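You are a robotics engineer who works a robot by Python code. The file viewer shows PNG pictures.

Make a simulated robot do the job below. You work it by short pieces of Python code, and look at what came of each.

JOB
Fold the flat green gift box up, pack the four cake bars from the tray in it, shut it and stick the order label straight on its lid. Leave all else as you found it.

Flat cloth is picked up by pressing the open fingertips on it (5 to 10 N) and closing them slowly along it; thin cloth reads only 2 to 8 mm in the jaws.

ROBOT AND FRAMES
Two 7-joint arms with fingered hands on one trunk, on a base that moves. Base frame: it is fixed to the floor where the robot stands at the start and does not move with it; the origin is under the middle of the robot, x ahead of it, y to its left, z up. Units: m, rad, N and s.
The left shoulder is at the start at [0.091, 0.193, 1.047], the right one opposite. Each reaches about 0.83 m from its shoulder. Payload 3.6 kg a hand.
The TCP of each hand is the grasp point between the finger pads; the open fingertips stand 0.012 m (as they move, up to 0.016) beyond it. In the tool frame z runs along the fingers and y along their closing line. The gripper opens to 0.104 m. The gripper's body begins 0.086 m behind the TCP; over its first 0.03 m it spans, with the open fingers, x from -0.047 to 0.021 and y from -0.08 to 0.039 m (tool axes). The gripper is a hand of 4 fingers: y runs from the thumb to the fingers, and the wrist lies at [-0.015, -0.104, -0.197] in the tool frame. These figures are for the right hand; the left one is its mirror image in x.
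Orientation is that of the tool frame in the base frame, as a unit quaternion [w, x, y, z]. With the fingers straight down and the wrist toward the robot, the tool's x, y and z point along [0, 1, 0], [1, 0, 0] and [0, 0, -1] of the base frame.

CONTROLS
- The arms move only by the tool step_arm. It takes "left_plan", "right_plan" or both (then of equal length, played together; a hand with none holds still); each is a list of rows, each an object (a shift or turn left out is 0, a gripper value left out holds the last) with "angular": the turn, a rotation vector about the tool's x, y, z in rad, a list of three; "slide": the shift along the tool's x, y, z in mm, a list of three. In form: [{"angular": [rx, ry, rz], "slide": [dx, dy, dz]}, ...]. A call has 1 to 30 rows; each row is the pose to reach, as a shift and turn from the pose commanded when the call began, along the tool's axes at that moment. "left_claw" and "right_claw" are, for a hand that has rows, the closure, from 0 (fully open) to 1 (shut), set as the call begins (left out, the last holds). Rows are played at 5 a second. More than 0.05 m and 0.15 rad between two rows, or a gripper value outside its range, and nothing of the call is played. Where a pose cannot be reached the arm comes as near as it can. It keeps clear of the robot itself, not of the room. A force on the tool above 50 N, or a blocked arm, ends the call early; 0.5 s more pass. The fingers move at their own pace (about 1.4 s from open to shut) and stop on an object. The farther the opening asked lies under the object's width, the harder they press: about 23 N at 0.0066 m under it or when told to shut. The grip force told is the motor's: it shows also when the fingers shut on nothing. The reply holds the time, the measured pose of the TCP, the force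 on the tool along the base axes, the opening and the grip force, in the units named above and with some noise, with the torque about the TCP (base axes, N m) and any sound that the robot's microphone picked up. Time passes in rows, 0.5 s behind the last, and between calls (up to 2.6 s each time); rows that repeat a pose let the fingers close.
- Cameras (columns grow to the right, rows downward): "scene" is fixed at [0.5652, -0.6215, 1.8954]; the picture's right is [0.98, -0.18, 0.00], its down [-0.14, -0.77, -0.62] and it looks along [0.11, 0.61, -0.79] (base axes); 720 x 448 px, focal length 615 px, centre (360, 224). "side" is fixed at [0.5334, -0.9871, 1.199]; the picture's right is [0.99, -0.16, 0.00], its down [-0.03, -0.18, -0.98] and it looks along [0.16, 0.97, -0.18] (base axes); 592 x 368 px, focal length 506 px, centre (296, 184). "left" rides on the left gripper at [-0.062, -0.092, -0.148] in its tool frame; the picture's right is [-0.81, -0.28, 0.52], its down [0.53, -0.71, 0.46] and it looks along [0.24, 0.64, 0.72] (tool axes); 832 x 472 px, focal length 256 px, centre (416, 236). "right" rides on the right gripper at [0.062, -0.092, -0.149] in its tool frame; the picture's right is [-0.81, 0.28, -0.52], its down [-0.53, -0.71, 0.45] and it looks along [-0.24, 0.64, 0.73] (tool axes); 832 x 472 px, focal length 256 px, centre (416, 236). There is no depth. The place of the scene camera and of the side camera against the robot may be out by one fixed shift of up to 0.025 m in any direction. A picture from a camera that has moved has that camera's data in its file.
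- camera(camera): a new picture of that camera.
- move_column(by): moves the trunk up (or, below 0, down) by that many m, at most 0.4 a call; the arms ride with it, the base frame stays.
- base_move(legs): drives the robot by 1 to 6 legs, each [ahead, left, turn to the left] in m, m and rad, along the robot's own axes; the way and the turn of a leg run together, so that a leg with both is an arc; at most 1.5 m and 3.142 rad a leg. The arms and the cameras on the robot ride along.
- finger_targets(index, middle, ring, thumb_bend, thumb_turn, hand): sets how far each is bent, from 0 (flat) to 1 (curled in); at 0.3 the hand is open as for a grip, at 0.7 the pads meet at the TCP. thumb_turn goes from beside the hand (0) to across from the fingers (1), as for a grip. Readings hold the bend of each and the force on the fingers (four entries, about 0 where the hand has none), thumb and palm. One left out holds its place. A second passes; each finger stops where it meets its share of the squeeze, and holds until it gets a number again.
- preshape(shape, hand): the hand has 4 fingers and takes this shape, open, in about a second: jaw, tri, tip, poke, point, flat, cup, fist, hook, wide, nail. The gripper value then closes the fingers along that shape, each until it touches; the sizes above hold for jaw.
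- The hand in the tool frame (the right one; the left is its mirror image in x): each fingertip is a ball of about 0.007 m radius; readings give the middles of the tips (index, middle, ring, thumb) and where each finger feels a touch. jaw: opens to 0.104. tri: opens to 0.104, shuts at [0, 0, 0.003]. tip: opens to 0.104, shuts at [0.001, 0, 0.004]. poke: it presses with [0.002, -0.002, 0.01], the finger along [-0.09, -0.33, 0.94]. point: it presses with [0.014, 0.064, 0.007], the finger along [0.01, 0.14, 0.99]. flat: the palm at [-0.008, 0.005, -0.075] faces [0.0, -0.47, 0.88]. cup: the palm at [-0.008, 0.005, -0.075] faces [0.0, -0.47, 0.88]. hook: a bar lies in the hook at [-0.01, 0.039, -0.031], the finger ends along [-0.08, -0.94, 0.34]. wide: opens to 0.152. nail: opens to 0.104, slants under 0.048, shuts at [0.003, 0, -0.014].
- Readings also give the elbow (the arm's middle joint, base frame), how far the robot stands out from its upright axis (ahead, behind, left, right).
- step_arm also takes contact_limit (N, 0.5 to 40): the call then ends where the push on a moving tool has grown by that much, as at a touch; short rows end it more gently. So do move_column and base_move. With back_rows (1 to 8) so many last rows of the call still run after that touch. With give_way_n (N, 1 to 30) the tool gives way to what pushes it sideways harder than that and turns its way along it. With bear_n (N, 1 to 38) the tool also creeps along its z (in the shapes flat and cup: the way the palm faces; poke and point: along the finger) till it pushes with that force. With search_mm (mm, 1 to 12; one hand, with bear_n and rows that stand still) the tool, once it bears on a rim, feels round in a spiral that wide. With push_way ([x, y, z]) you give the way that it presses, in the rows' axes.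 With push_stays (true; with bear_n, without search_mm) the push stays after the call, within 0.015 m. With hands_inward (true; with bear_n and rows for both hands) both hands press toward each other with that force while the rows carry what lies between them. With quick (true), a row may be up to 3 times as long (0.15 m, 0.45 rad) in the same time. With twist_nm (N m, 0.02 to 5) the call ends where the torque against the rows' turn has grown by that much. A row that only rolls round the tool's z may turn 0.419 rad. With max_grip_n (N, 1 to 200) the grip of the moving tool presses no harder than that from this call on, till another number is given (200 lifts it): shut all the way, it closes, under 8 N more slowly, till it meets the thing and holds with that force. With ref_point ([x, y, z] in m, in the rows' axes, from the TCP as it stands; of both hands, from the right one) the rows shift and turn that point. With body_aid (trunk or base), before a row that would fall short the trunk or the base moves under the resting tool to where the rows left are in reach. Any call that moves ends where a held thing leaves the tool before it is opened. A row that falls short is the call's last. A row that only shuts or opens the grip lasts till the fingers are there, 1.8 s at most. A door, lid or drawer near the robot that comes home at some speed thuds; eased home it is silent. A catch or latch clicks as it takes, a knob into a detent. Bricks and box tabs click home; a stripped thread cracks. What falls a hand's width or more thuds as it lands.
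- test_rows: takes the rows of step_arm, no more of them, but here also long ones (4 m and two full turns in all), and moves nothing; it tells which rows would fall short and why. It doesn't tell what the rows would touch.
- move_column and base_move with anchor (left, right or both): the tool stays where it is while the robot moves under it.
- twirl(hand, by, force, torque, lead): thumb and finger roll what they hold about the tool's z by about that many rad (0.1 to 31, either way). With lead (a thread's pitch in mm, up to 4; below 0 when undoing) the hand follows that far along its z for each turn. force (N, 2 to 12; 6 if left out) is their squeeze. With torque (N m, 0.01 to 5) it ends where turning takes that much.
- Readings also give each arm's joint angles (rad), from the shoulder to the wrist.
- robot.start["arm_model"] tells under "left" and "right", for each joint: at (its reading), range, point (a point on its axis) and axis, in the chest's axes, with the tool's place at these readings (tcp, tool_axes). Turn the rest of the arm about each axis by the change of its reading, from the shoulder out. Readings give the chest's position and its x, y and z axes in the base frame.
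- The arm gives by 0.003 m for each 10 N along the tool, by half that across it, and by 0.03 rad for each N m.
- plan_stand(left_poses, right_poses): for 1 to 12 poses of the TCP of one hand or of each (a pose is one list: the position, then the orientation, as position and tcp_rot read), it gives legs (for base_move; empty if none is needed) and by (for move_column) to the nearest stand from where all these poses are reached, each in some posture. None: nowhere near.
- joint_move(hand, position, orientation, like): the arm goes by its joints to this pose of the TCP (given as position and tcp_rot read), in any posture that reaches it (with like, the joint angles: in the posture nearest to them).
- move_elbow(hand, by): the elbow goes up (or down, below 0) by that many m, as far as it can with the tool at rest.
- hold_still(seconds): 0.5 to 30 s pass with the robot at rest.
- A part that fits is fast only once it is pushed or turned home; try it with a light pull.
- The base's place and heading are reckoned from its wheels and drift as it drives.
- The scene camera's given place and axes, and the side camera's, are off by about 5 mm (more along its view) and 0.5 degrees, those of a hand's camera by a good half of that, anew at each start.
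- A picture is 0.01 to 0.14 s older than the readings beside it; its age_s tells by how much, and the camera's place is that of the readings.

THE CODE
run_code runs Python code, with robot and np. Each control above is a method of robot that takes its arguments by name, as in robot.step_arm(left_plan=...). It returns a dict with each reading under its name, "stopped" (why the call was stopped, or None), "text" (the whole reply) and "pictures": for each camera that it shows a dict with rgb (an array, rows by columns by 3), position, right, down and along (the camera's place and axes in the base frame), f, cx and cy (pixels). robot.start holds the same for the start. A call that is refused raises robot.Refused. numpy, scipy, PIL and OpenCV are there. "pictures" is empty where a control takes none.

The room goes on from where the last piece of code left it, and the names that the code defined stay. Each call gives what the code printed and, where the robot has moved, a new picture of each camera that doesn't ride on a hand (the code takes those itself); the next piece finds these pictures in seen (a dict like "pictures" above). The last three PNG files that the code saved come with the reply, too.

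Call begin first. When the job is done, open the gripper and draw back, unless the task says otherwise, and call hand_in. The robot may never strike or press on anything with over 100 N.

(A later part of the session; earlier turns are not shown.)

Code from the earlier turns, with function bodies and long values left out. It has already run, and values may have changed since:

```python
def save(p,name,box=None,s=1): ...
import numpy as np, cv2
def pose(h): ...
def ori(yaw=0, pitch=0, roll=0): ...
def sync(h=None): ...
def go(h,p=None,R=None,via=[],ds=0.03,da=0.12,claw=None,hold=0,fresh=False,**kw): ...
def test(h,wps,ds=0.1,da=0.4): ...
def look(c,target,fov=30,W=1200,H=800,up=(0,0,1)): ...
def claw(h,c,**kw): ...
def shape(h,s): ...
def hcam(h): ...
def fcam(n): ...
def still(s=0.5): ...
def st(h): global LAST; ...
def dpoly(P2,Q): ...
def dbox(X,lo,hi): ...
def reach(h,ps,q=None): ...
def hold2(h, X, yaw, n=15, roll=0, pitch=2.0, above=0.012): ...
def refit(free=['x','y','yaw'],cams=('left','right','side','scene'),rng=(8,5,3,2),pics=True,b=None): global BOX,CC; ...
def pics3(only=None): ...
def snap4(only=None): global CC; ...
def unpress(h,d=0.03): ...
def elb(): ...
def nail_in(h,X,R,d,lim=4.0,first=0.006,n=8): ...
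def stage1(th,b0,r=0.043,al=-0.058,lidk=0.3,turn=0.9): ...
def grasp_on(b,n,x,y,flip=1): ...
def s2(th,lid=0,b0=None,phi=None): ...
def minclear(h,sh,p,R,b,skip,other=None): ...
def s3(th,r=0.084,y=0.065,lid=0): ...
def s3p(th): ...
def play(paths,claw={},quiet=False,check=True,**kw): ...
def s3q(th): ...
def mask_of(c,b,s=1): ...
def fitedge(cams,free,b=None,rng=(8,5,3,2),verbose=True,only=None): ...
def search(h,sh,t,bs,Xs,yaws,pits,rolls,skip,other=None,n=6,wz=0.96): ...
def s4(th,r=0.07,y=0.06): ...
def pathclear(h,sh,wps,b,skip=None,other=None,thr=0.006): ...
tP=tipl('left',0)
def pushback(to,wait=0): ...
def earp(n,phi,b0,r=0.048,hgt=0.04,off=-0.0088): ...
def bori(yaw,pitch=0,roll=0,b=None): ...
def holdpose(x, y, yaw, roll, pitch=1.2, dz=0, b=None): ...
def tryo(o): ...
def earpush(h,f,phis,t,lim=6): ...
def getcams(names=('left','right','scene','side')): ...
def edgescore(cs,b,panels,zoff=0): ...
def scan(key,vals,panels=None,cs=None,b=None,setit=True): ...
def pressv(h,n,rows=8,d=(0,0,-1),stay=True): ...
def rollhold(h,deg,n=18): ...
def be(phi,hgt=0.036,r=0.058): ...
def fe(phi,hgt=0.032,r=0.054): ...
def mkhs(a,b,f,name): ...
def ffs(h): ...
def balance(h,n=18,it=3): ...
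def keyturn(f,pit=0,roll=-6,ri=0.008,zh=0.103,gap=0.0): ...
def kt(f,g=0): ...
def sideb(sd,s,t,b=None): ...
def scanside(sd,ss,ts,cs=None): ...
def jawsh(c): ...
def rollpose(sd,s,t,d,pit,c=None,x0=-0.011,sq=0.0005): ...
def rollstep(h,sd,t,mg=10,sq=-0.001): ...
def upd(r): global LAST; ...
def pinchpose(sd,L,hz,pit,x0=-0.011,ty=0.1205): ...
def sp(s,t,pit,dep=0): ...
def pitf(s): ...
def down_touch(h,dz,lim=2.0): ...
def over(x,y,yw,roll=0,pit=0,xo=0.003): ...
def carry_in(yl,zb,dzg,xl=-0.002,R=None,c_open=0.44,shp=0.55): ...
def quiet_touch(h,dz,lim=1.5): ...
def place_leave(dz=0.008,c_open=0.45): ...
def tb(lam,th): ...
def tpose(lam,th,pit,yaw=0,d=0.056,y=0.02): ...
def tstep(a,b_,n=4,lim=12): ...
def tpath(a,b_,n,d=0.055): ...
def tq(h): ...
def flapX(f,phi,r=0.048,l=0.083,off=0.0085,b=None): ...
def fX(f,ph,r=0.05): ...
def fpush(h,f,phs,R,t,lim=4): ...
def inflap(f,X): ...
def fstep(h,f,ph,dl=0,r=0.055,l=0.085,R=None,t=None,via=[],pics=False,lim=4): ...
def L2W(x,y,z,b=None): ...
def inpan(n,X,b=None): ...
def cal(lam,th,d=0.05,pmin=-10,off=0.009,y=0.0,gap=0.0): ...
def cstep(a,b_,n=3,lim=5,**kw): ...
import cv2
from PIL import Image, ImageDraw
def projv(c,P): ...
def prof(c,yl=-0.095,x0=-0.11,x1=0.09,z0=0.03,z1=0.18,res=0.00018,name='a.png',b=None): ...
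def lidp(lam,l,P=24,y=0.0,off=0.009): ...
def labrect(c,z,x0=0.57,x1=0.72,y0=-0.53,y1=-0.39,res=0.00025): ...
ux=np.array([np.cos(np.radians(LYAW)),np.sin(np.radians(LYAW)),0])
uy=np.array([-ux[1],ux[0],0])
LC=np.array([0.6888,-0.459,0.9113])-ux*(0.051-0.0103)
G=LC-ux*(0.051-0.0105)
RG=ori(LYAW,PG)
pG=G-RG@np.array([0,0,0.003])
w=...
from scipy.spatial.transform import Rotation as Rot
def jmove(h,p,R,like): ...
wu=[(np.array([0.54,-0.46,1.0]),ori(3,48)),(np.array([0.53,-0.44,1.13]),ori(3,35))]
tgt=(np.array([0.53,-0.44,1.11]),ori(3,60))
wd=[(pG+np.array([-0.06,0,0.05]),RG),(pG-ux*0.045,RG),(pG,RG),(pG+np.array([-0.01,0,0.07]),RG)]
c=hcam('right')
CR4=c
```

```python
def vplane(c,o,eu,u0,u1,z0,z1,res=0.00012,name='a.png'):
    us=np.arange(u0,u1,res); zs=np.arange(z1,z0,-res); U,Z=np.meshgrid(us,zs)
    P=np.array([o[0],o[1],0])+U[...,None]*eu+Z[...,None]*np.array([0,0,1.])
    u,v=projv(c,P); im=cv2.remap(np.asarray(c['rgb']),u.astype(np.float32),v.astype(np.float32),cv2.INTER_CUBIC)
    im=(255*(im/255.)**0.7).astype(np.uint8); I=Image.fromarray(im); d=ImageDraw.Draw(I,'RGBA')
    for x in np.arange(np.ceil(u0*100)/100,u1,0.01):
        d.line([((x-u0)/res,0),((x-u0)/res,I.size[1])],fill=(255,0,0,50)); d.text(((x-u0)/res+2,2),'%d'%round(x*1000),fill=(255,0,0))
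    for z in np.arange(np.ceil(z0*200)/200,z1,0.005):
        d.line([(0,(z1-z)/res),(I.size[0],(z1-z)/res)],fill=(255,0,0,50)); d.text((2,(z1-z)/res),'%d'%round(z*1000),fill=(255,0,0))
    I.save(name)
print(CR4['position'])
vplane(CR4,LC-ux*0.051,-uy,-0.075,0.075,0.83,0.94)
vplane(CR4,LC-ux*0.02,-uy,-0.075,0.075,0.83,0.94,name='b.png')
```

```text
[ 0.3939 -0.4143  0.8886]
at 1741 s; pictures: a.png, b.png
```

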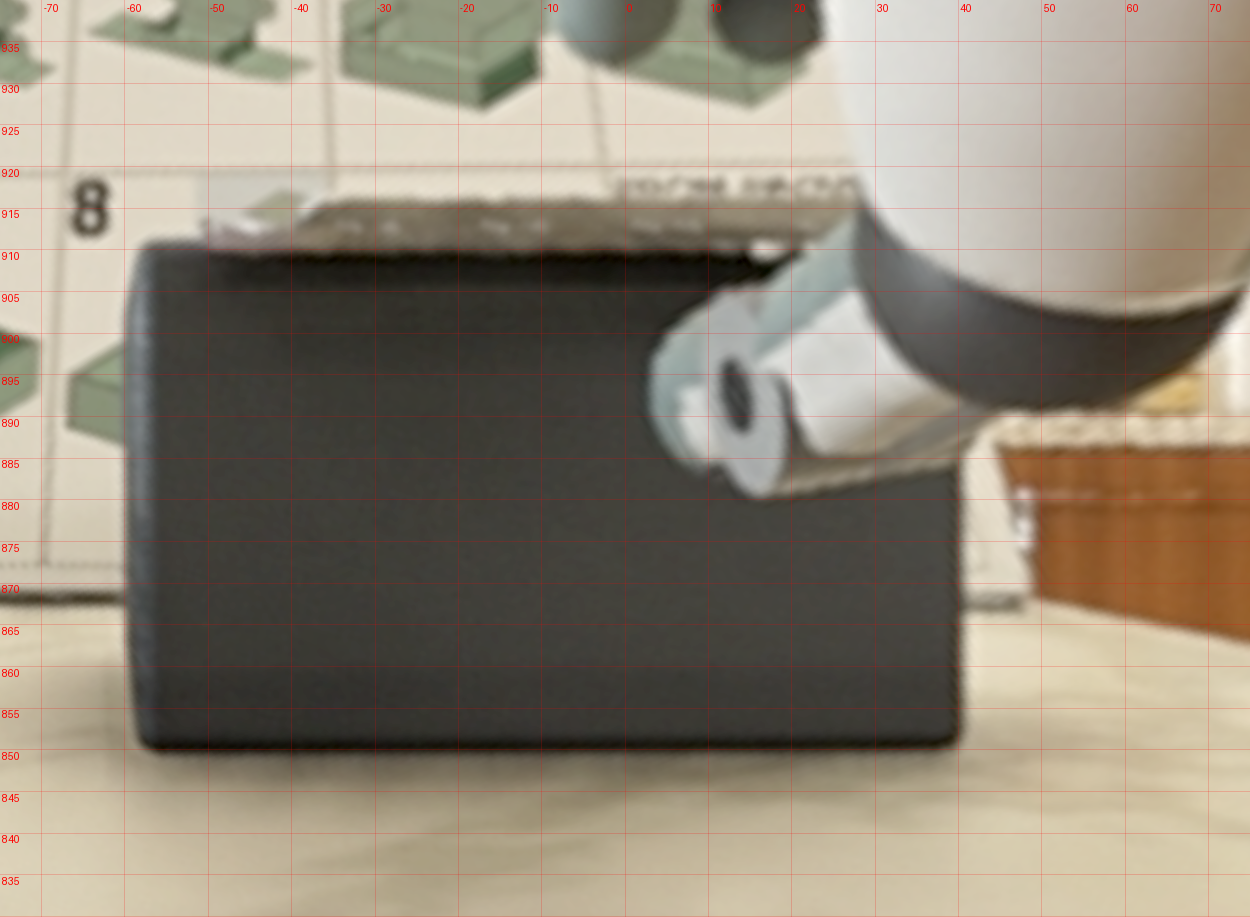

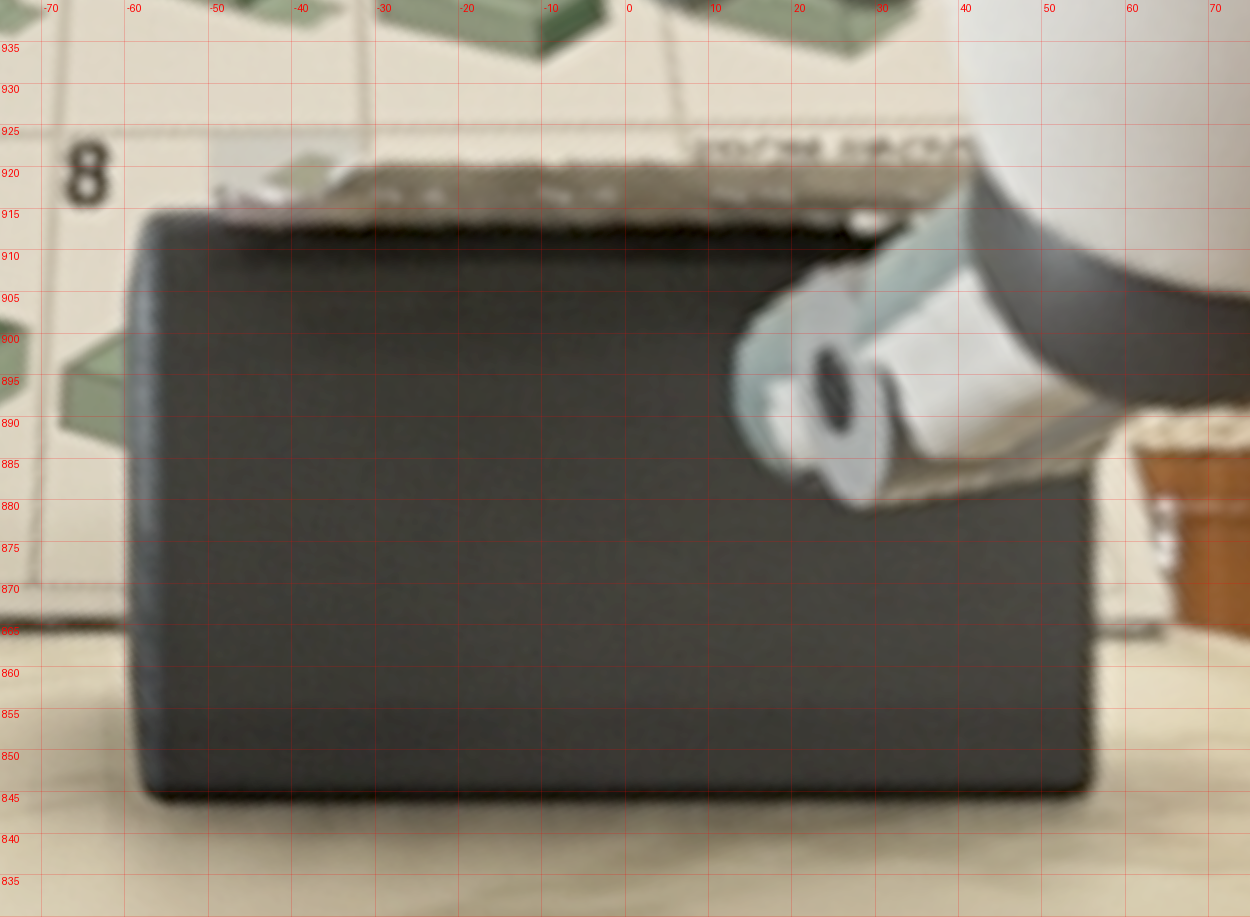

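```python
G[2]=0.915; pG=G-RG@np.array([0,0,0.003])
go('right',pG,RG,ds=0.008,contact_limit=2,hold=2); st('right')
c=hcam('right'); save(look(c,G,40),'a.png')
save(look(fcam('scene'),G+np.array([0.02,0,0]),12),'b.png')
save(look(fcam('side'),G+np.array([-0.02,0,0]),16),'c.png')
```

```text
> right joints allow a turn about the tool's z of: [1.396, -4.189]
right p [ 0.6048 -0.4609  0.917 ] z [ 0.92  0.05 -0.39] y [0.39 0.02 0.92] F [ 1.1 -0.3  0.3] open 0.0301 ff [0.1, 0.1, 0.0, 0.1, 0.0, 0.0]
right F [0.34 0.34 0.43] idx [ 0.6171 -0.4545  0.9359] thb [ 0.5988 -0.4616  0.895 ] ff [0.0, 0.0, 0.0, 0.0, 0.0, 0.0] None []
at 1750 s; pictures: scene, side, a.png, b.png, c.png
```

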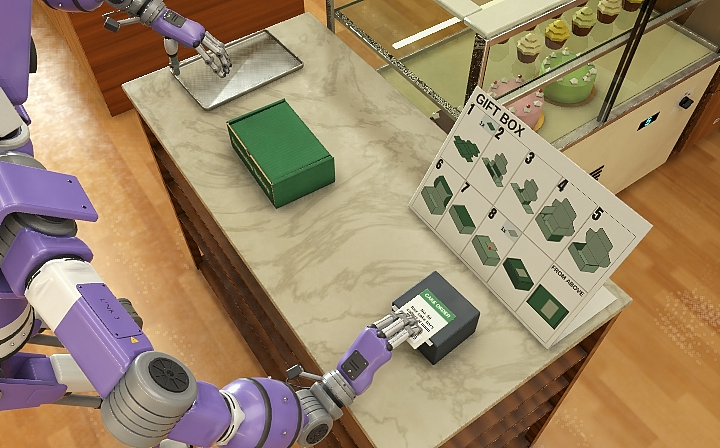

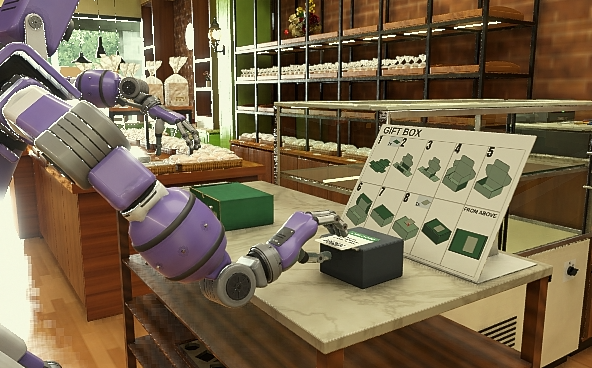

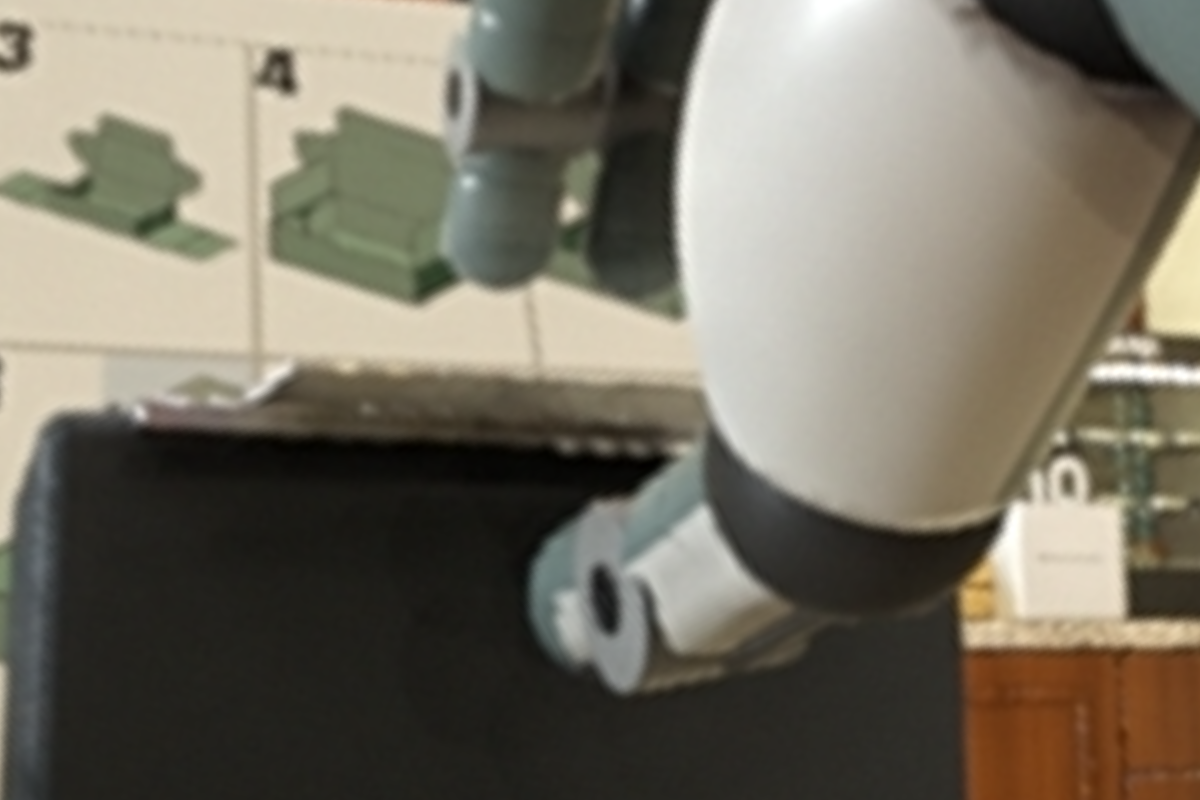

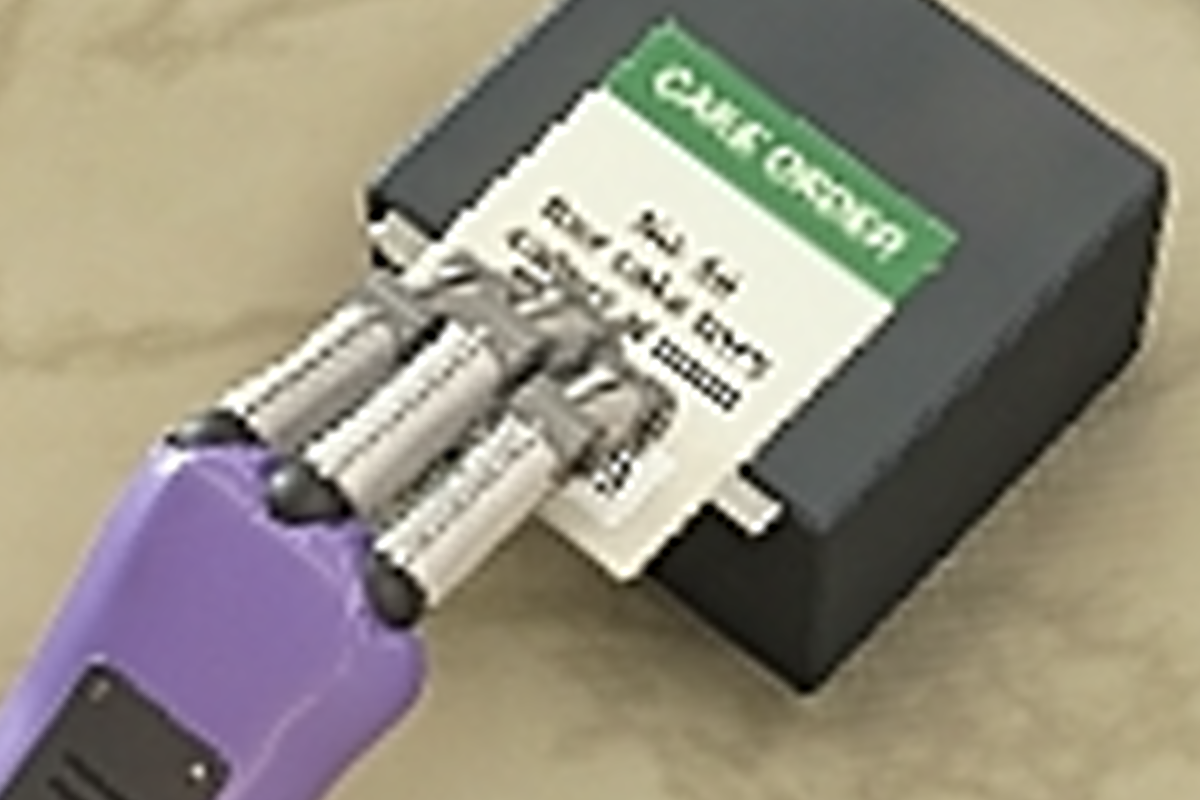

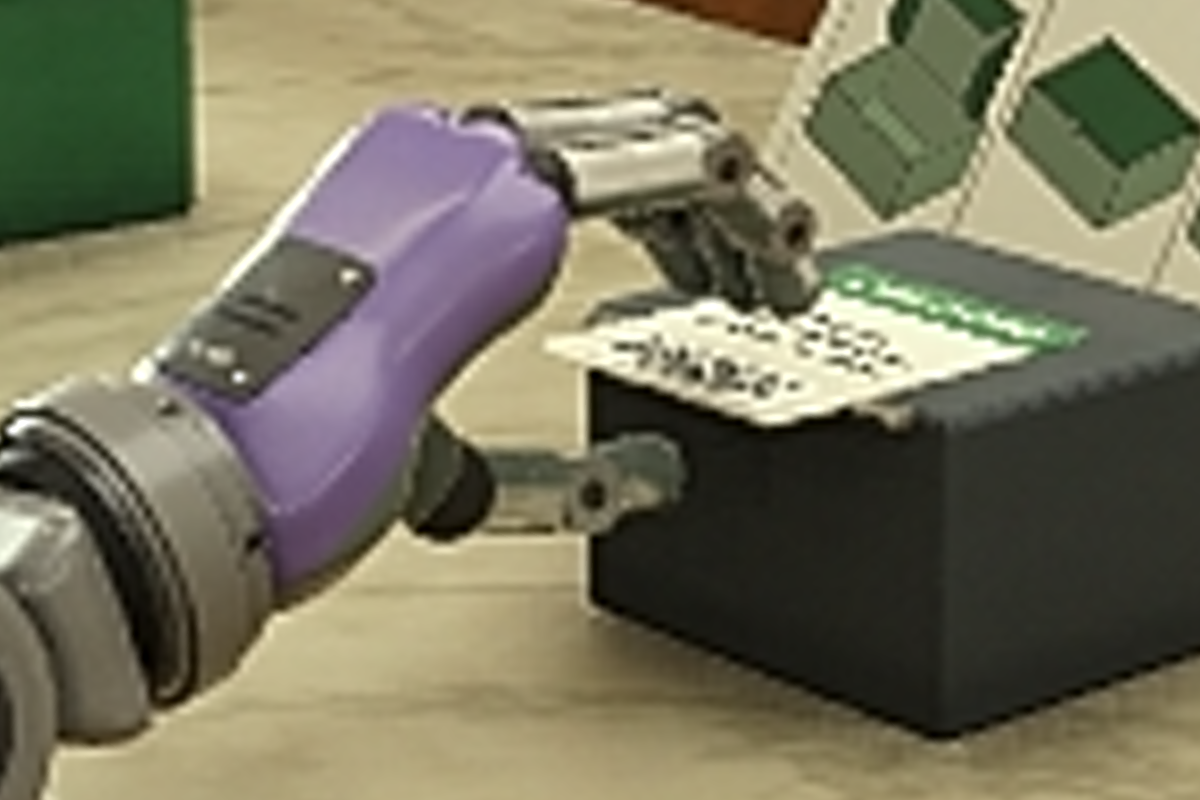

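```python
claw('right',0.88); st('right')
claw('right',1.0,max_grip_n=7); still(1.0); st('right')
c=hcam('right'); save(look(c,G,40),'a.png')
save(look(fcam('scene'),G+np.array([0.02,0,0]),12),'b.png')
save(look(fcam('side'),G+np.array([-0.0,0,0]),16),'c.png')
```

```text
right F [0.1  0.01 0.07] idx [ 0.613  -0.4547  0.9272] thb [ 0.602  -0.4611  0.9033] ff [0.0, 0.0, 0.0, 0.1, 0.1, 0.0] None []
right F [0.71 0.37 2.46] idx [ 0.61   -0.4537  0.9199] thb [ 0.6065 -0.4608  0.9097] ff [8.5, 0.5, 2.0, 0.0, 8.4, 0.0] right_touch: [[0.0058, 0.0001, 0.0061], [-0.0112, -0.0006, 0.0054], [-0.0275, -0.0006, 0.0031], [0.0004, -0.0052, -0.0043]] []
at 1760 s; pictures: scene, side, a.png, b.png, c.png
```

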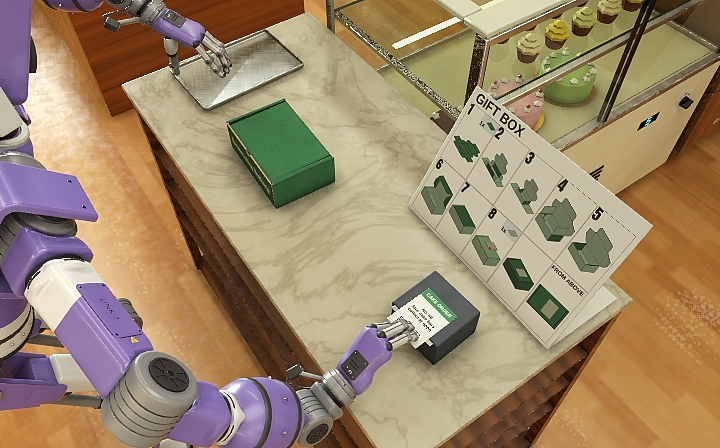

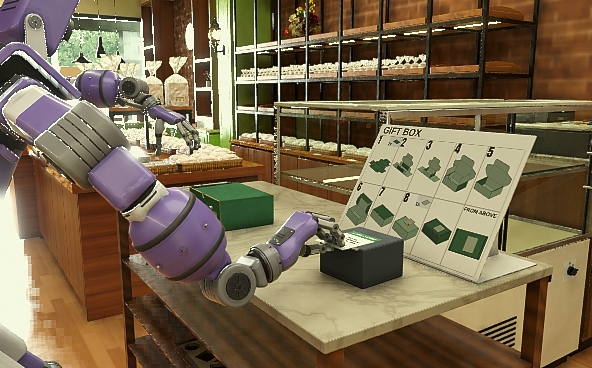

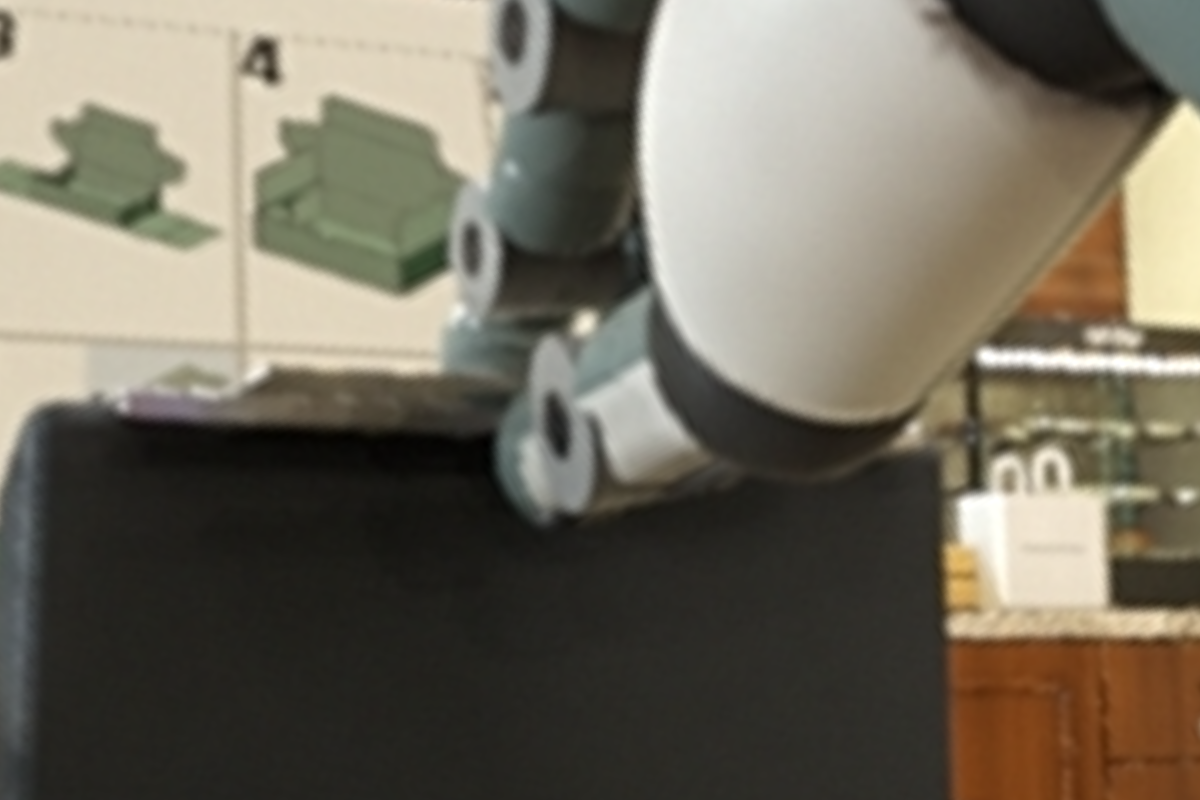

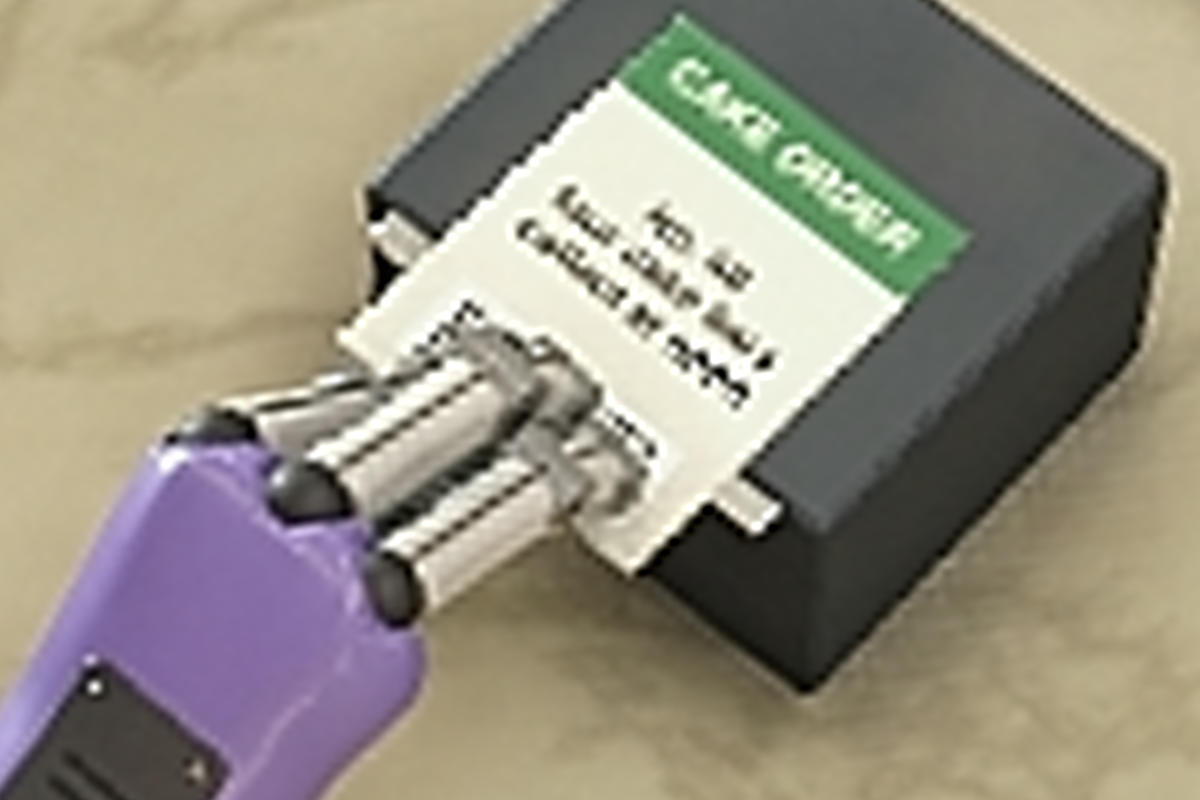

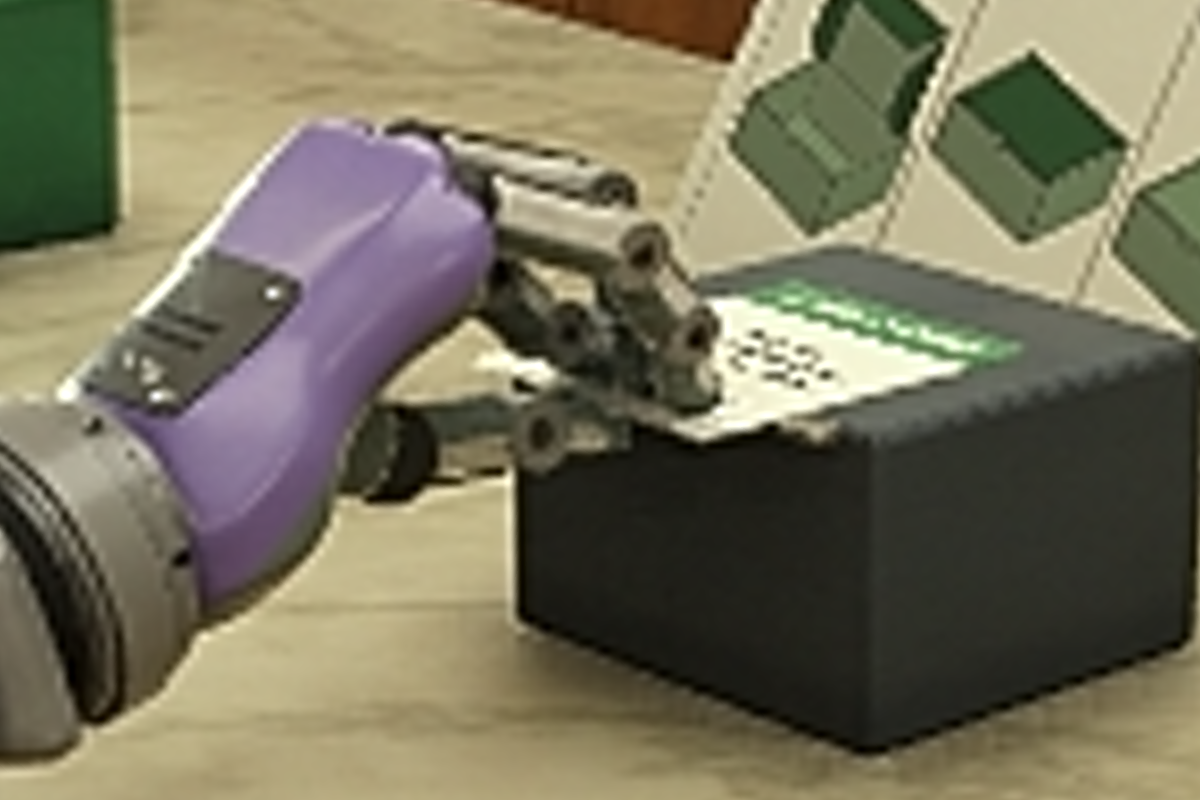

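```python
go('right',pG+np.array([0,0,0.012]),RG,ds=0.004,hold=2); st('right')
save(look(fcam('side'),G+np.array([0.02,0,0.01]),16),'a.png')
go('right',pG+np.array([-0.005,0,0.06]),RG,ds=0.008,hold=2); st('right')
save(look(fcam('side'),G+np.array([0.02,0,0.04]),16),'b.png')
c=hcam('right'); save(look(c,pose('right')[0]+np.array([0.03,0,-0.01]),45),'c.png')
```

```text
> right joints allow a turn about the tool's z of: [1.396, -4.189]
right p [ 0.6053 -0.4612  0.9295] z [ 0.92  0.05 -0.39] y [0.39 0.02 0.92] F [ 0.3 -0.8  0.4] open 0.0001 ff [6.1, 0.2, 1.9, 0.0, 7.9, 0.0]
right F [-0.06 -0.4   0.67] idx [ 0.6095 -0.454   0.9315] thb [ 0.6055 -0.4607  0.921 ] ff [6.6, 0.2, 2.2, 0.0, 8.6, 0.0] right_touch: [[0.0057, -0.0014, 0.0057], -, [-0.0282, -0.0021, 0.0028], [0.0003, -0.0035, -0.0001]] []
  > right joints allow a turn about the tool's z of: [1.396, -4.363]
right p [ 0.6002 -0.4622  0.9753] z [ 0.92  0.05 -0.39] y [0.39 0.02 0.92] F [ 0.4  0.  -0.2] open 0.0001 ff [6.1, 0.1, 1.7, 0.0, 8.1, 0.1]
right F [ 0.25 -0.22  0.18] idx [ 0.6056 -0.4553  0.9766] thb [ 0.5994 -0.4621  0.9677] ff [6.2, 0.0, 1.7, 0.1, 8.0, 0.0] right_touch: [[0.0065, -0.0004, 0.0048], -, [-0.0274, -0.0031, 0.0004], [-0.0013, -0.0009, 0.003]] []
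at 1771 s; pictures: scene, side, a.png, b.png, c.png
```

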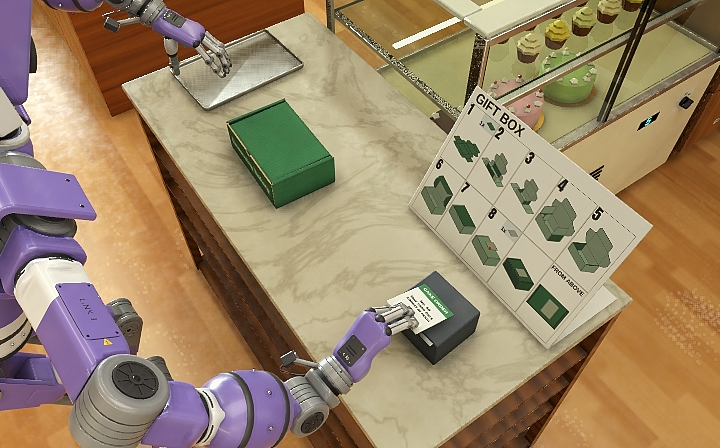

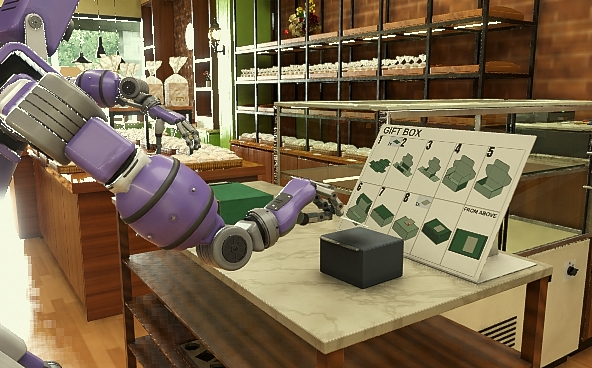

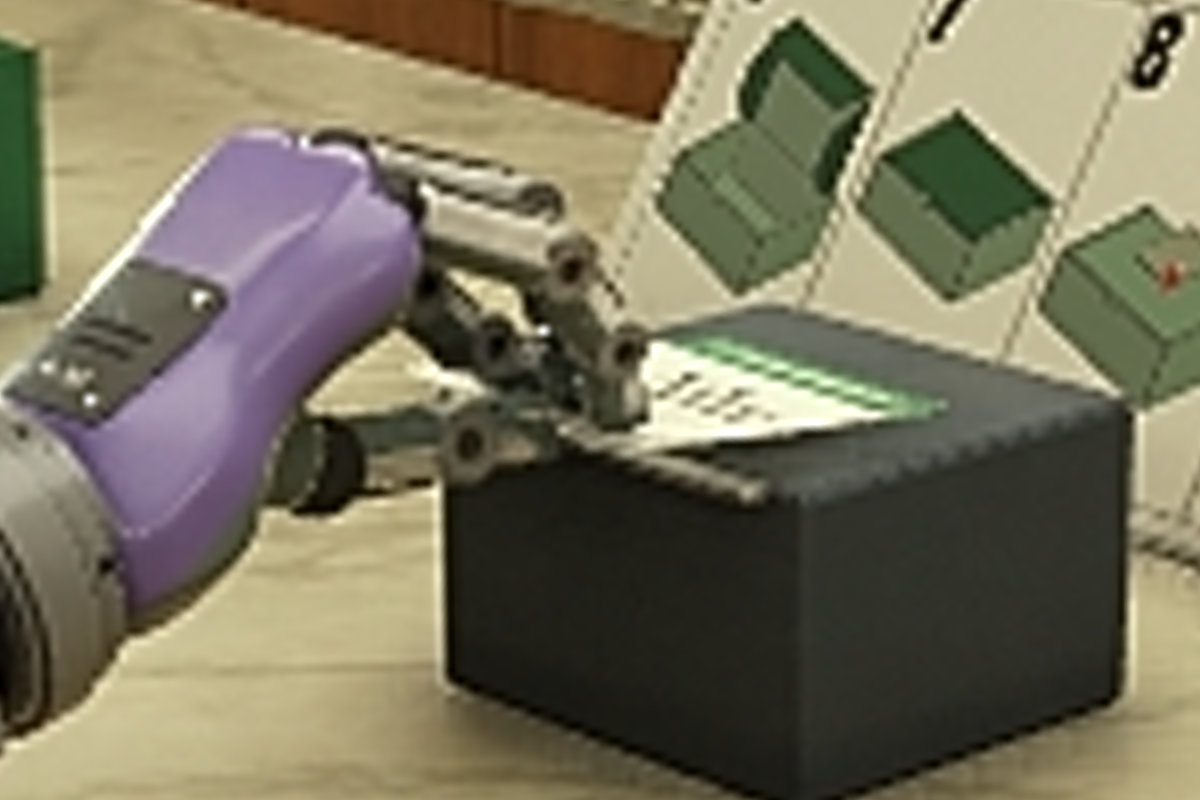

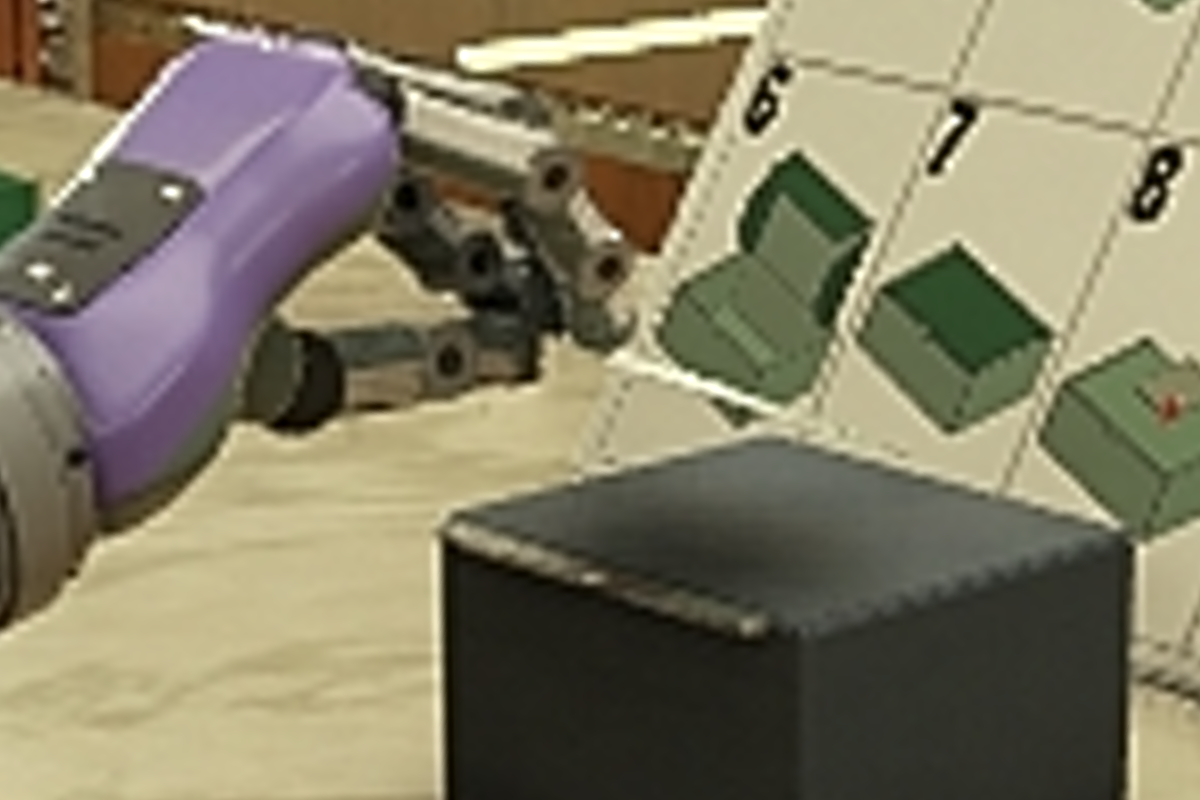

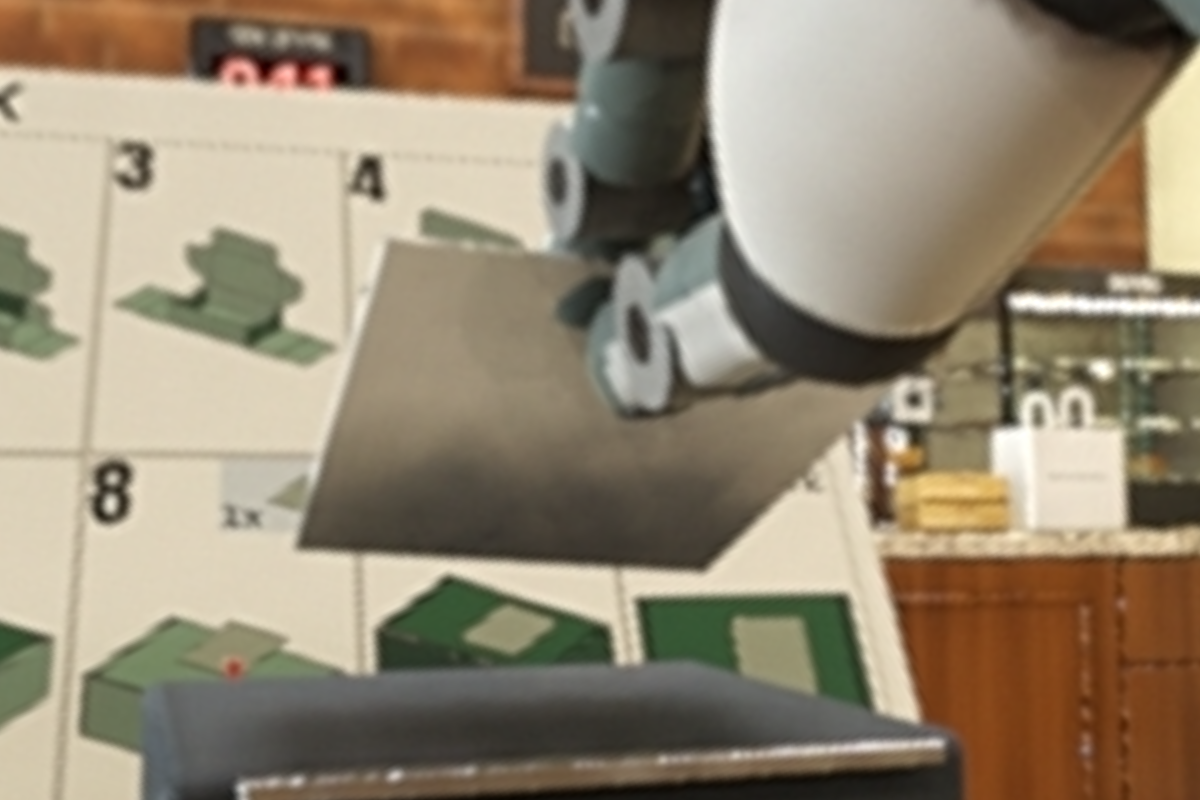

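```python
from scipy.optimize import least_squares
from scipy.ndimage import map_coordinates, gaussian_filter
LL,LW=0.102,0.0765
def labpts(v,p,R):
    # v: centre (tool frame), rotvec; label x = far, y = left, z = up
    R0=np.array([[0,1,0],[0,0,1],[1,0,0]],float)  # columns: label axes in the tool frame
    Rl=R@Rot.from_rotvec(v[3:6]).as_matrix()@R0; c=p+R@v[:3]
    return c,Rl,np.array([c+Rl@np.array([sx*LL/2,sy*LW/2,0]) for sx,sy in [(-1,1),(1,1),(1,-1),(-1,-1)]])
p,R=pose('right')
tg=p+np.array([0.03,0,-0.01]); f=600/np.tan(np.radians(22.5))
al=(tg-c['position']); al/=np.linalg.norm(al); rt=np.cross(al,[0,0,1]); rt/=np.linalg.norm(rt); dn=np.cross(al,rt)
VC=dict(position=c['position'],along=al,right=rt,down=dn,f=f,cx=600,cy=400)
def res(v):
    _,_,Q=labpts(v,p,R); u,w_=projv(VC,Q); U=np.stack([u,w_],1)
    r=list((U[:3]-np.array([(386,239),(297,547),(707,570)])).ravel())
    d=U[3]-U[2]; d/=np.linalg.norm(d); r.append(d[0]*(390-U[2][1])-d[1]*(880-U[2][0]))
    d=U[3]-U[0]; d/=np.linalg.norm(d); r.append(d[0]*(258-U[0][1])-d[1]*(590-U[0][0]))
    return r
s=least_squares(res,np.array([0,0,0.046,0,0,0.]),x_scale=[.01]*3+[.1]*3); LV=s.x
print(np.round(LV,4),np.round(np.degrees(LV[3:]),1),np.round(s.fun,1))
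cl,Rl,Q=labpts(LV,p,R); print(np.round(Q,4),np.round(Rot.from_matrix(Rl).as_euler('ZYX',degrees=True),1))
Pb=L2W(-0.04,-0.02,0.079+0.028)
w2=[(np.array([0.59,-0.40,1.02]),RG),(np.array([0.59,-0.2,1.02]),ori(0,68)),(Pb+np.array([0,0,0.05]),bori(0,72)),(Pb,bori(0,72)),(Pb+np.array([-0.03,0,-0.005]),bori(0,72))]
print(test('right',w2))
```

```text
[-0.0054  0.0053  0.0512 -0.0122 -0.0085  0.0621] [-0.7 -0.5  3.6] [-0.4 -1.8  1.3  1.4 -1.6 -1.6 -1.1 -1.3]
[[ 0.6015 -0.4289  0.9818]
 [ 0.6957 -0.4244  0.9428]
 [ 0.6975 -0.5007  0.9384]
 [ 0.6033 -0.5052  0.9773]] [ 2.7 22.4  3.6]
every row is in reach
right fingertips at the last pose, as now bent (base frame): [[0.51, 0.356, 0.948], [0.514, 0.34, 0.95], [0.517, 0.323, 0.949], [0.507, 0.349, 0.939]]
at 1773 s; pictures: scene, side
```

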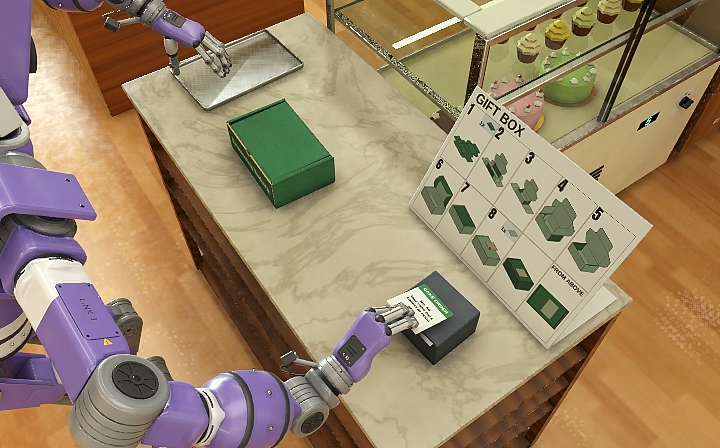

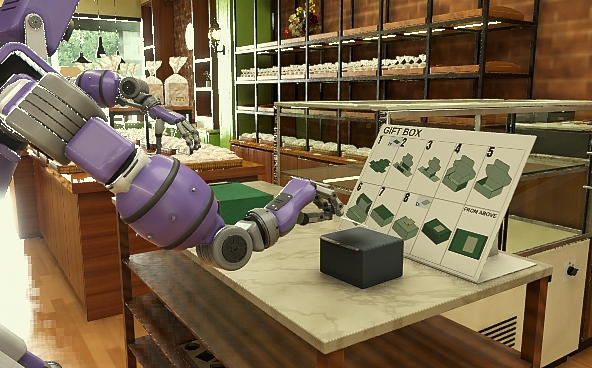

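```python
go('right',*w2[0],ds=0.02); 
go('right',*w2[1],ds=0.025); elb()
go('right',*w2[2],ds=0.025); elb(); st('right')
print([l for l in LAST['text'].split('\n') if 'right_joint angles' in l])
shape('left','point')
RL=ori(-70,5); XL=np.array([0.725,0.13,1.02])
print(test('left',[(XL-RL@tP,RL)]))
go('left',XL-RL@tP,RL)
refit(['x','y','yaw'],pics=True)
```

```text
> right joints allow a turn about the tool's z of: [1.222, -4.363]
right p [ 0.5885 -0.3985  1.022 ] z [ 0.92  0.05 -0.39] y [0.39 0.02 0.92] F [ 0.2  0.1 -0.3] open 0.0001 ff [6.1, 0.1, 1.6, 0.1, 7.9, 0.0]
  > right joints allow a turn about the tool's z of: [2.618, -1.222]
right p [ 0.5903 -0.1993  1.0235] z [ 0.93 -0.01 -0.38] y [ 0.38 -0.    0.93] F [-0.2 -0.  -0.6] open 0.0001 ff [6.2, 0.1, 1.7, 0.0, 7.8, 0.1]
elbows [0.299 0.554 1.193] [ 0.21  -0.425  1.12 ]
  > right joints allow a turn about the tool's z of: [2.269, -1.396]
right p [0.6335 0.0569 1.    ] z [ 0.95 -0.06 -0.31] y [ 0.31 -0.02  0.95] F [-0.3 -0.6 -0.8] open 0.0001 ff [6.1, 0.1, 1.7, 0.0, 7.9, 0.1]
elbows [0.293 0.557 1.193] [ 0.395 -0.234  0.978]
right F [0.06 0.19 0.  ] idx [0.6398 0.0634 1.0035] thb [0.6336 0.0571 0.9923] ff [5.9, 0.0, 1.8, 0.1, 7.8, 0.0] right_touch: [[0.0067, 0.0004, 0.0049], -, [-0.0263, -0.0034, 0.0], [-0.0012, -0.0018, 0.0026]] []
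['right_joint angles: [1.407, 0.461, -1.58, 2.07, 2.136, 1.649, -1.611]']
every row is in reach
left fingertips at the last pose, as now bent (base frame): [[0.587, 0.468, 1.017], [0.55, 0.538, 1.064], [0.559, 0.551, 1.072], [0.56, 0.487, 1.043]]
  > left joints allow a turn about the tool's z of: [0.698, -3.316]
left p [0.7163 0.1919 1.0116] z [ 0.02 -0.09 -1.  ] y [ 0.34 -0.94  0.09] F [-0.9 -0.7  0.1] open 0.0002 ff [0.0, 0.0, 0.1, 0.1, 0.1, 0.0]
{'x': 0.6751, 'y': 0.0746, 'yaw': -3.3} n [225, 92, 394, 268] med 0.54
at 1788 s; pictures: scene, side, a.png, b.png, c.png
```

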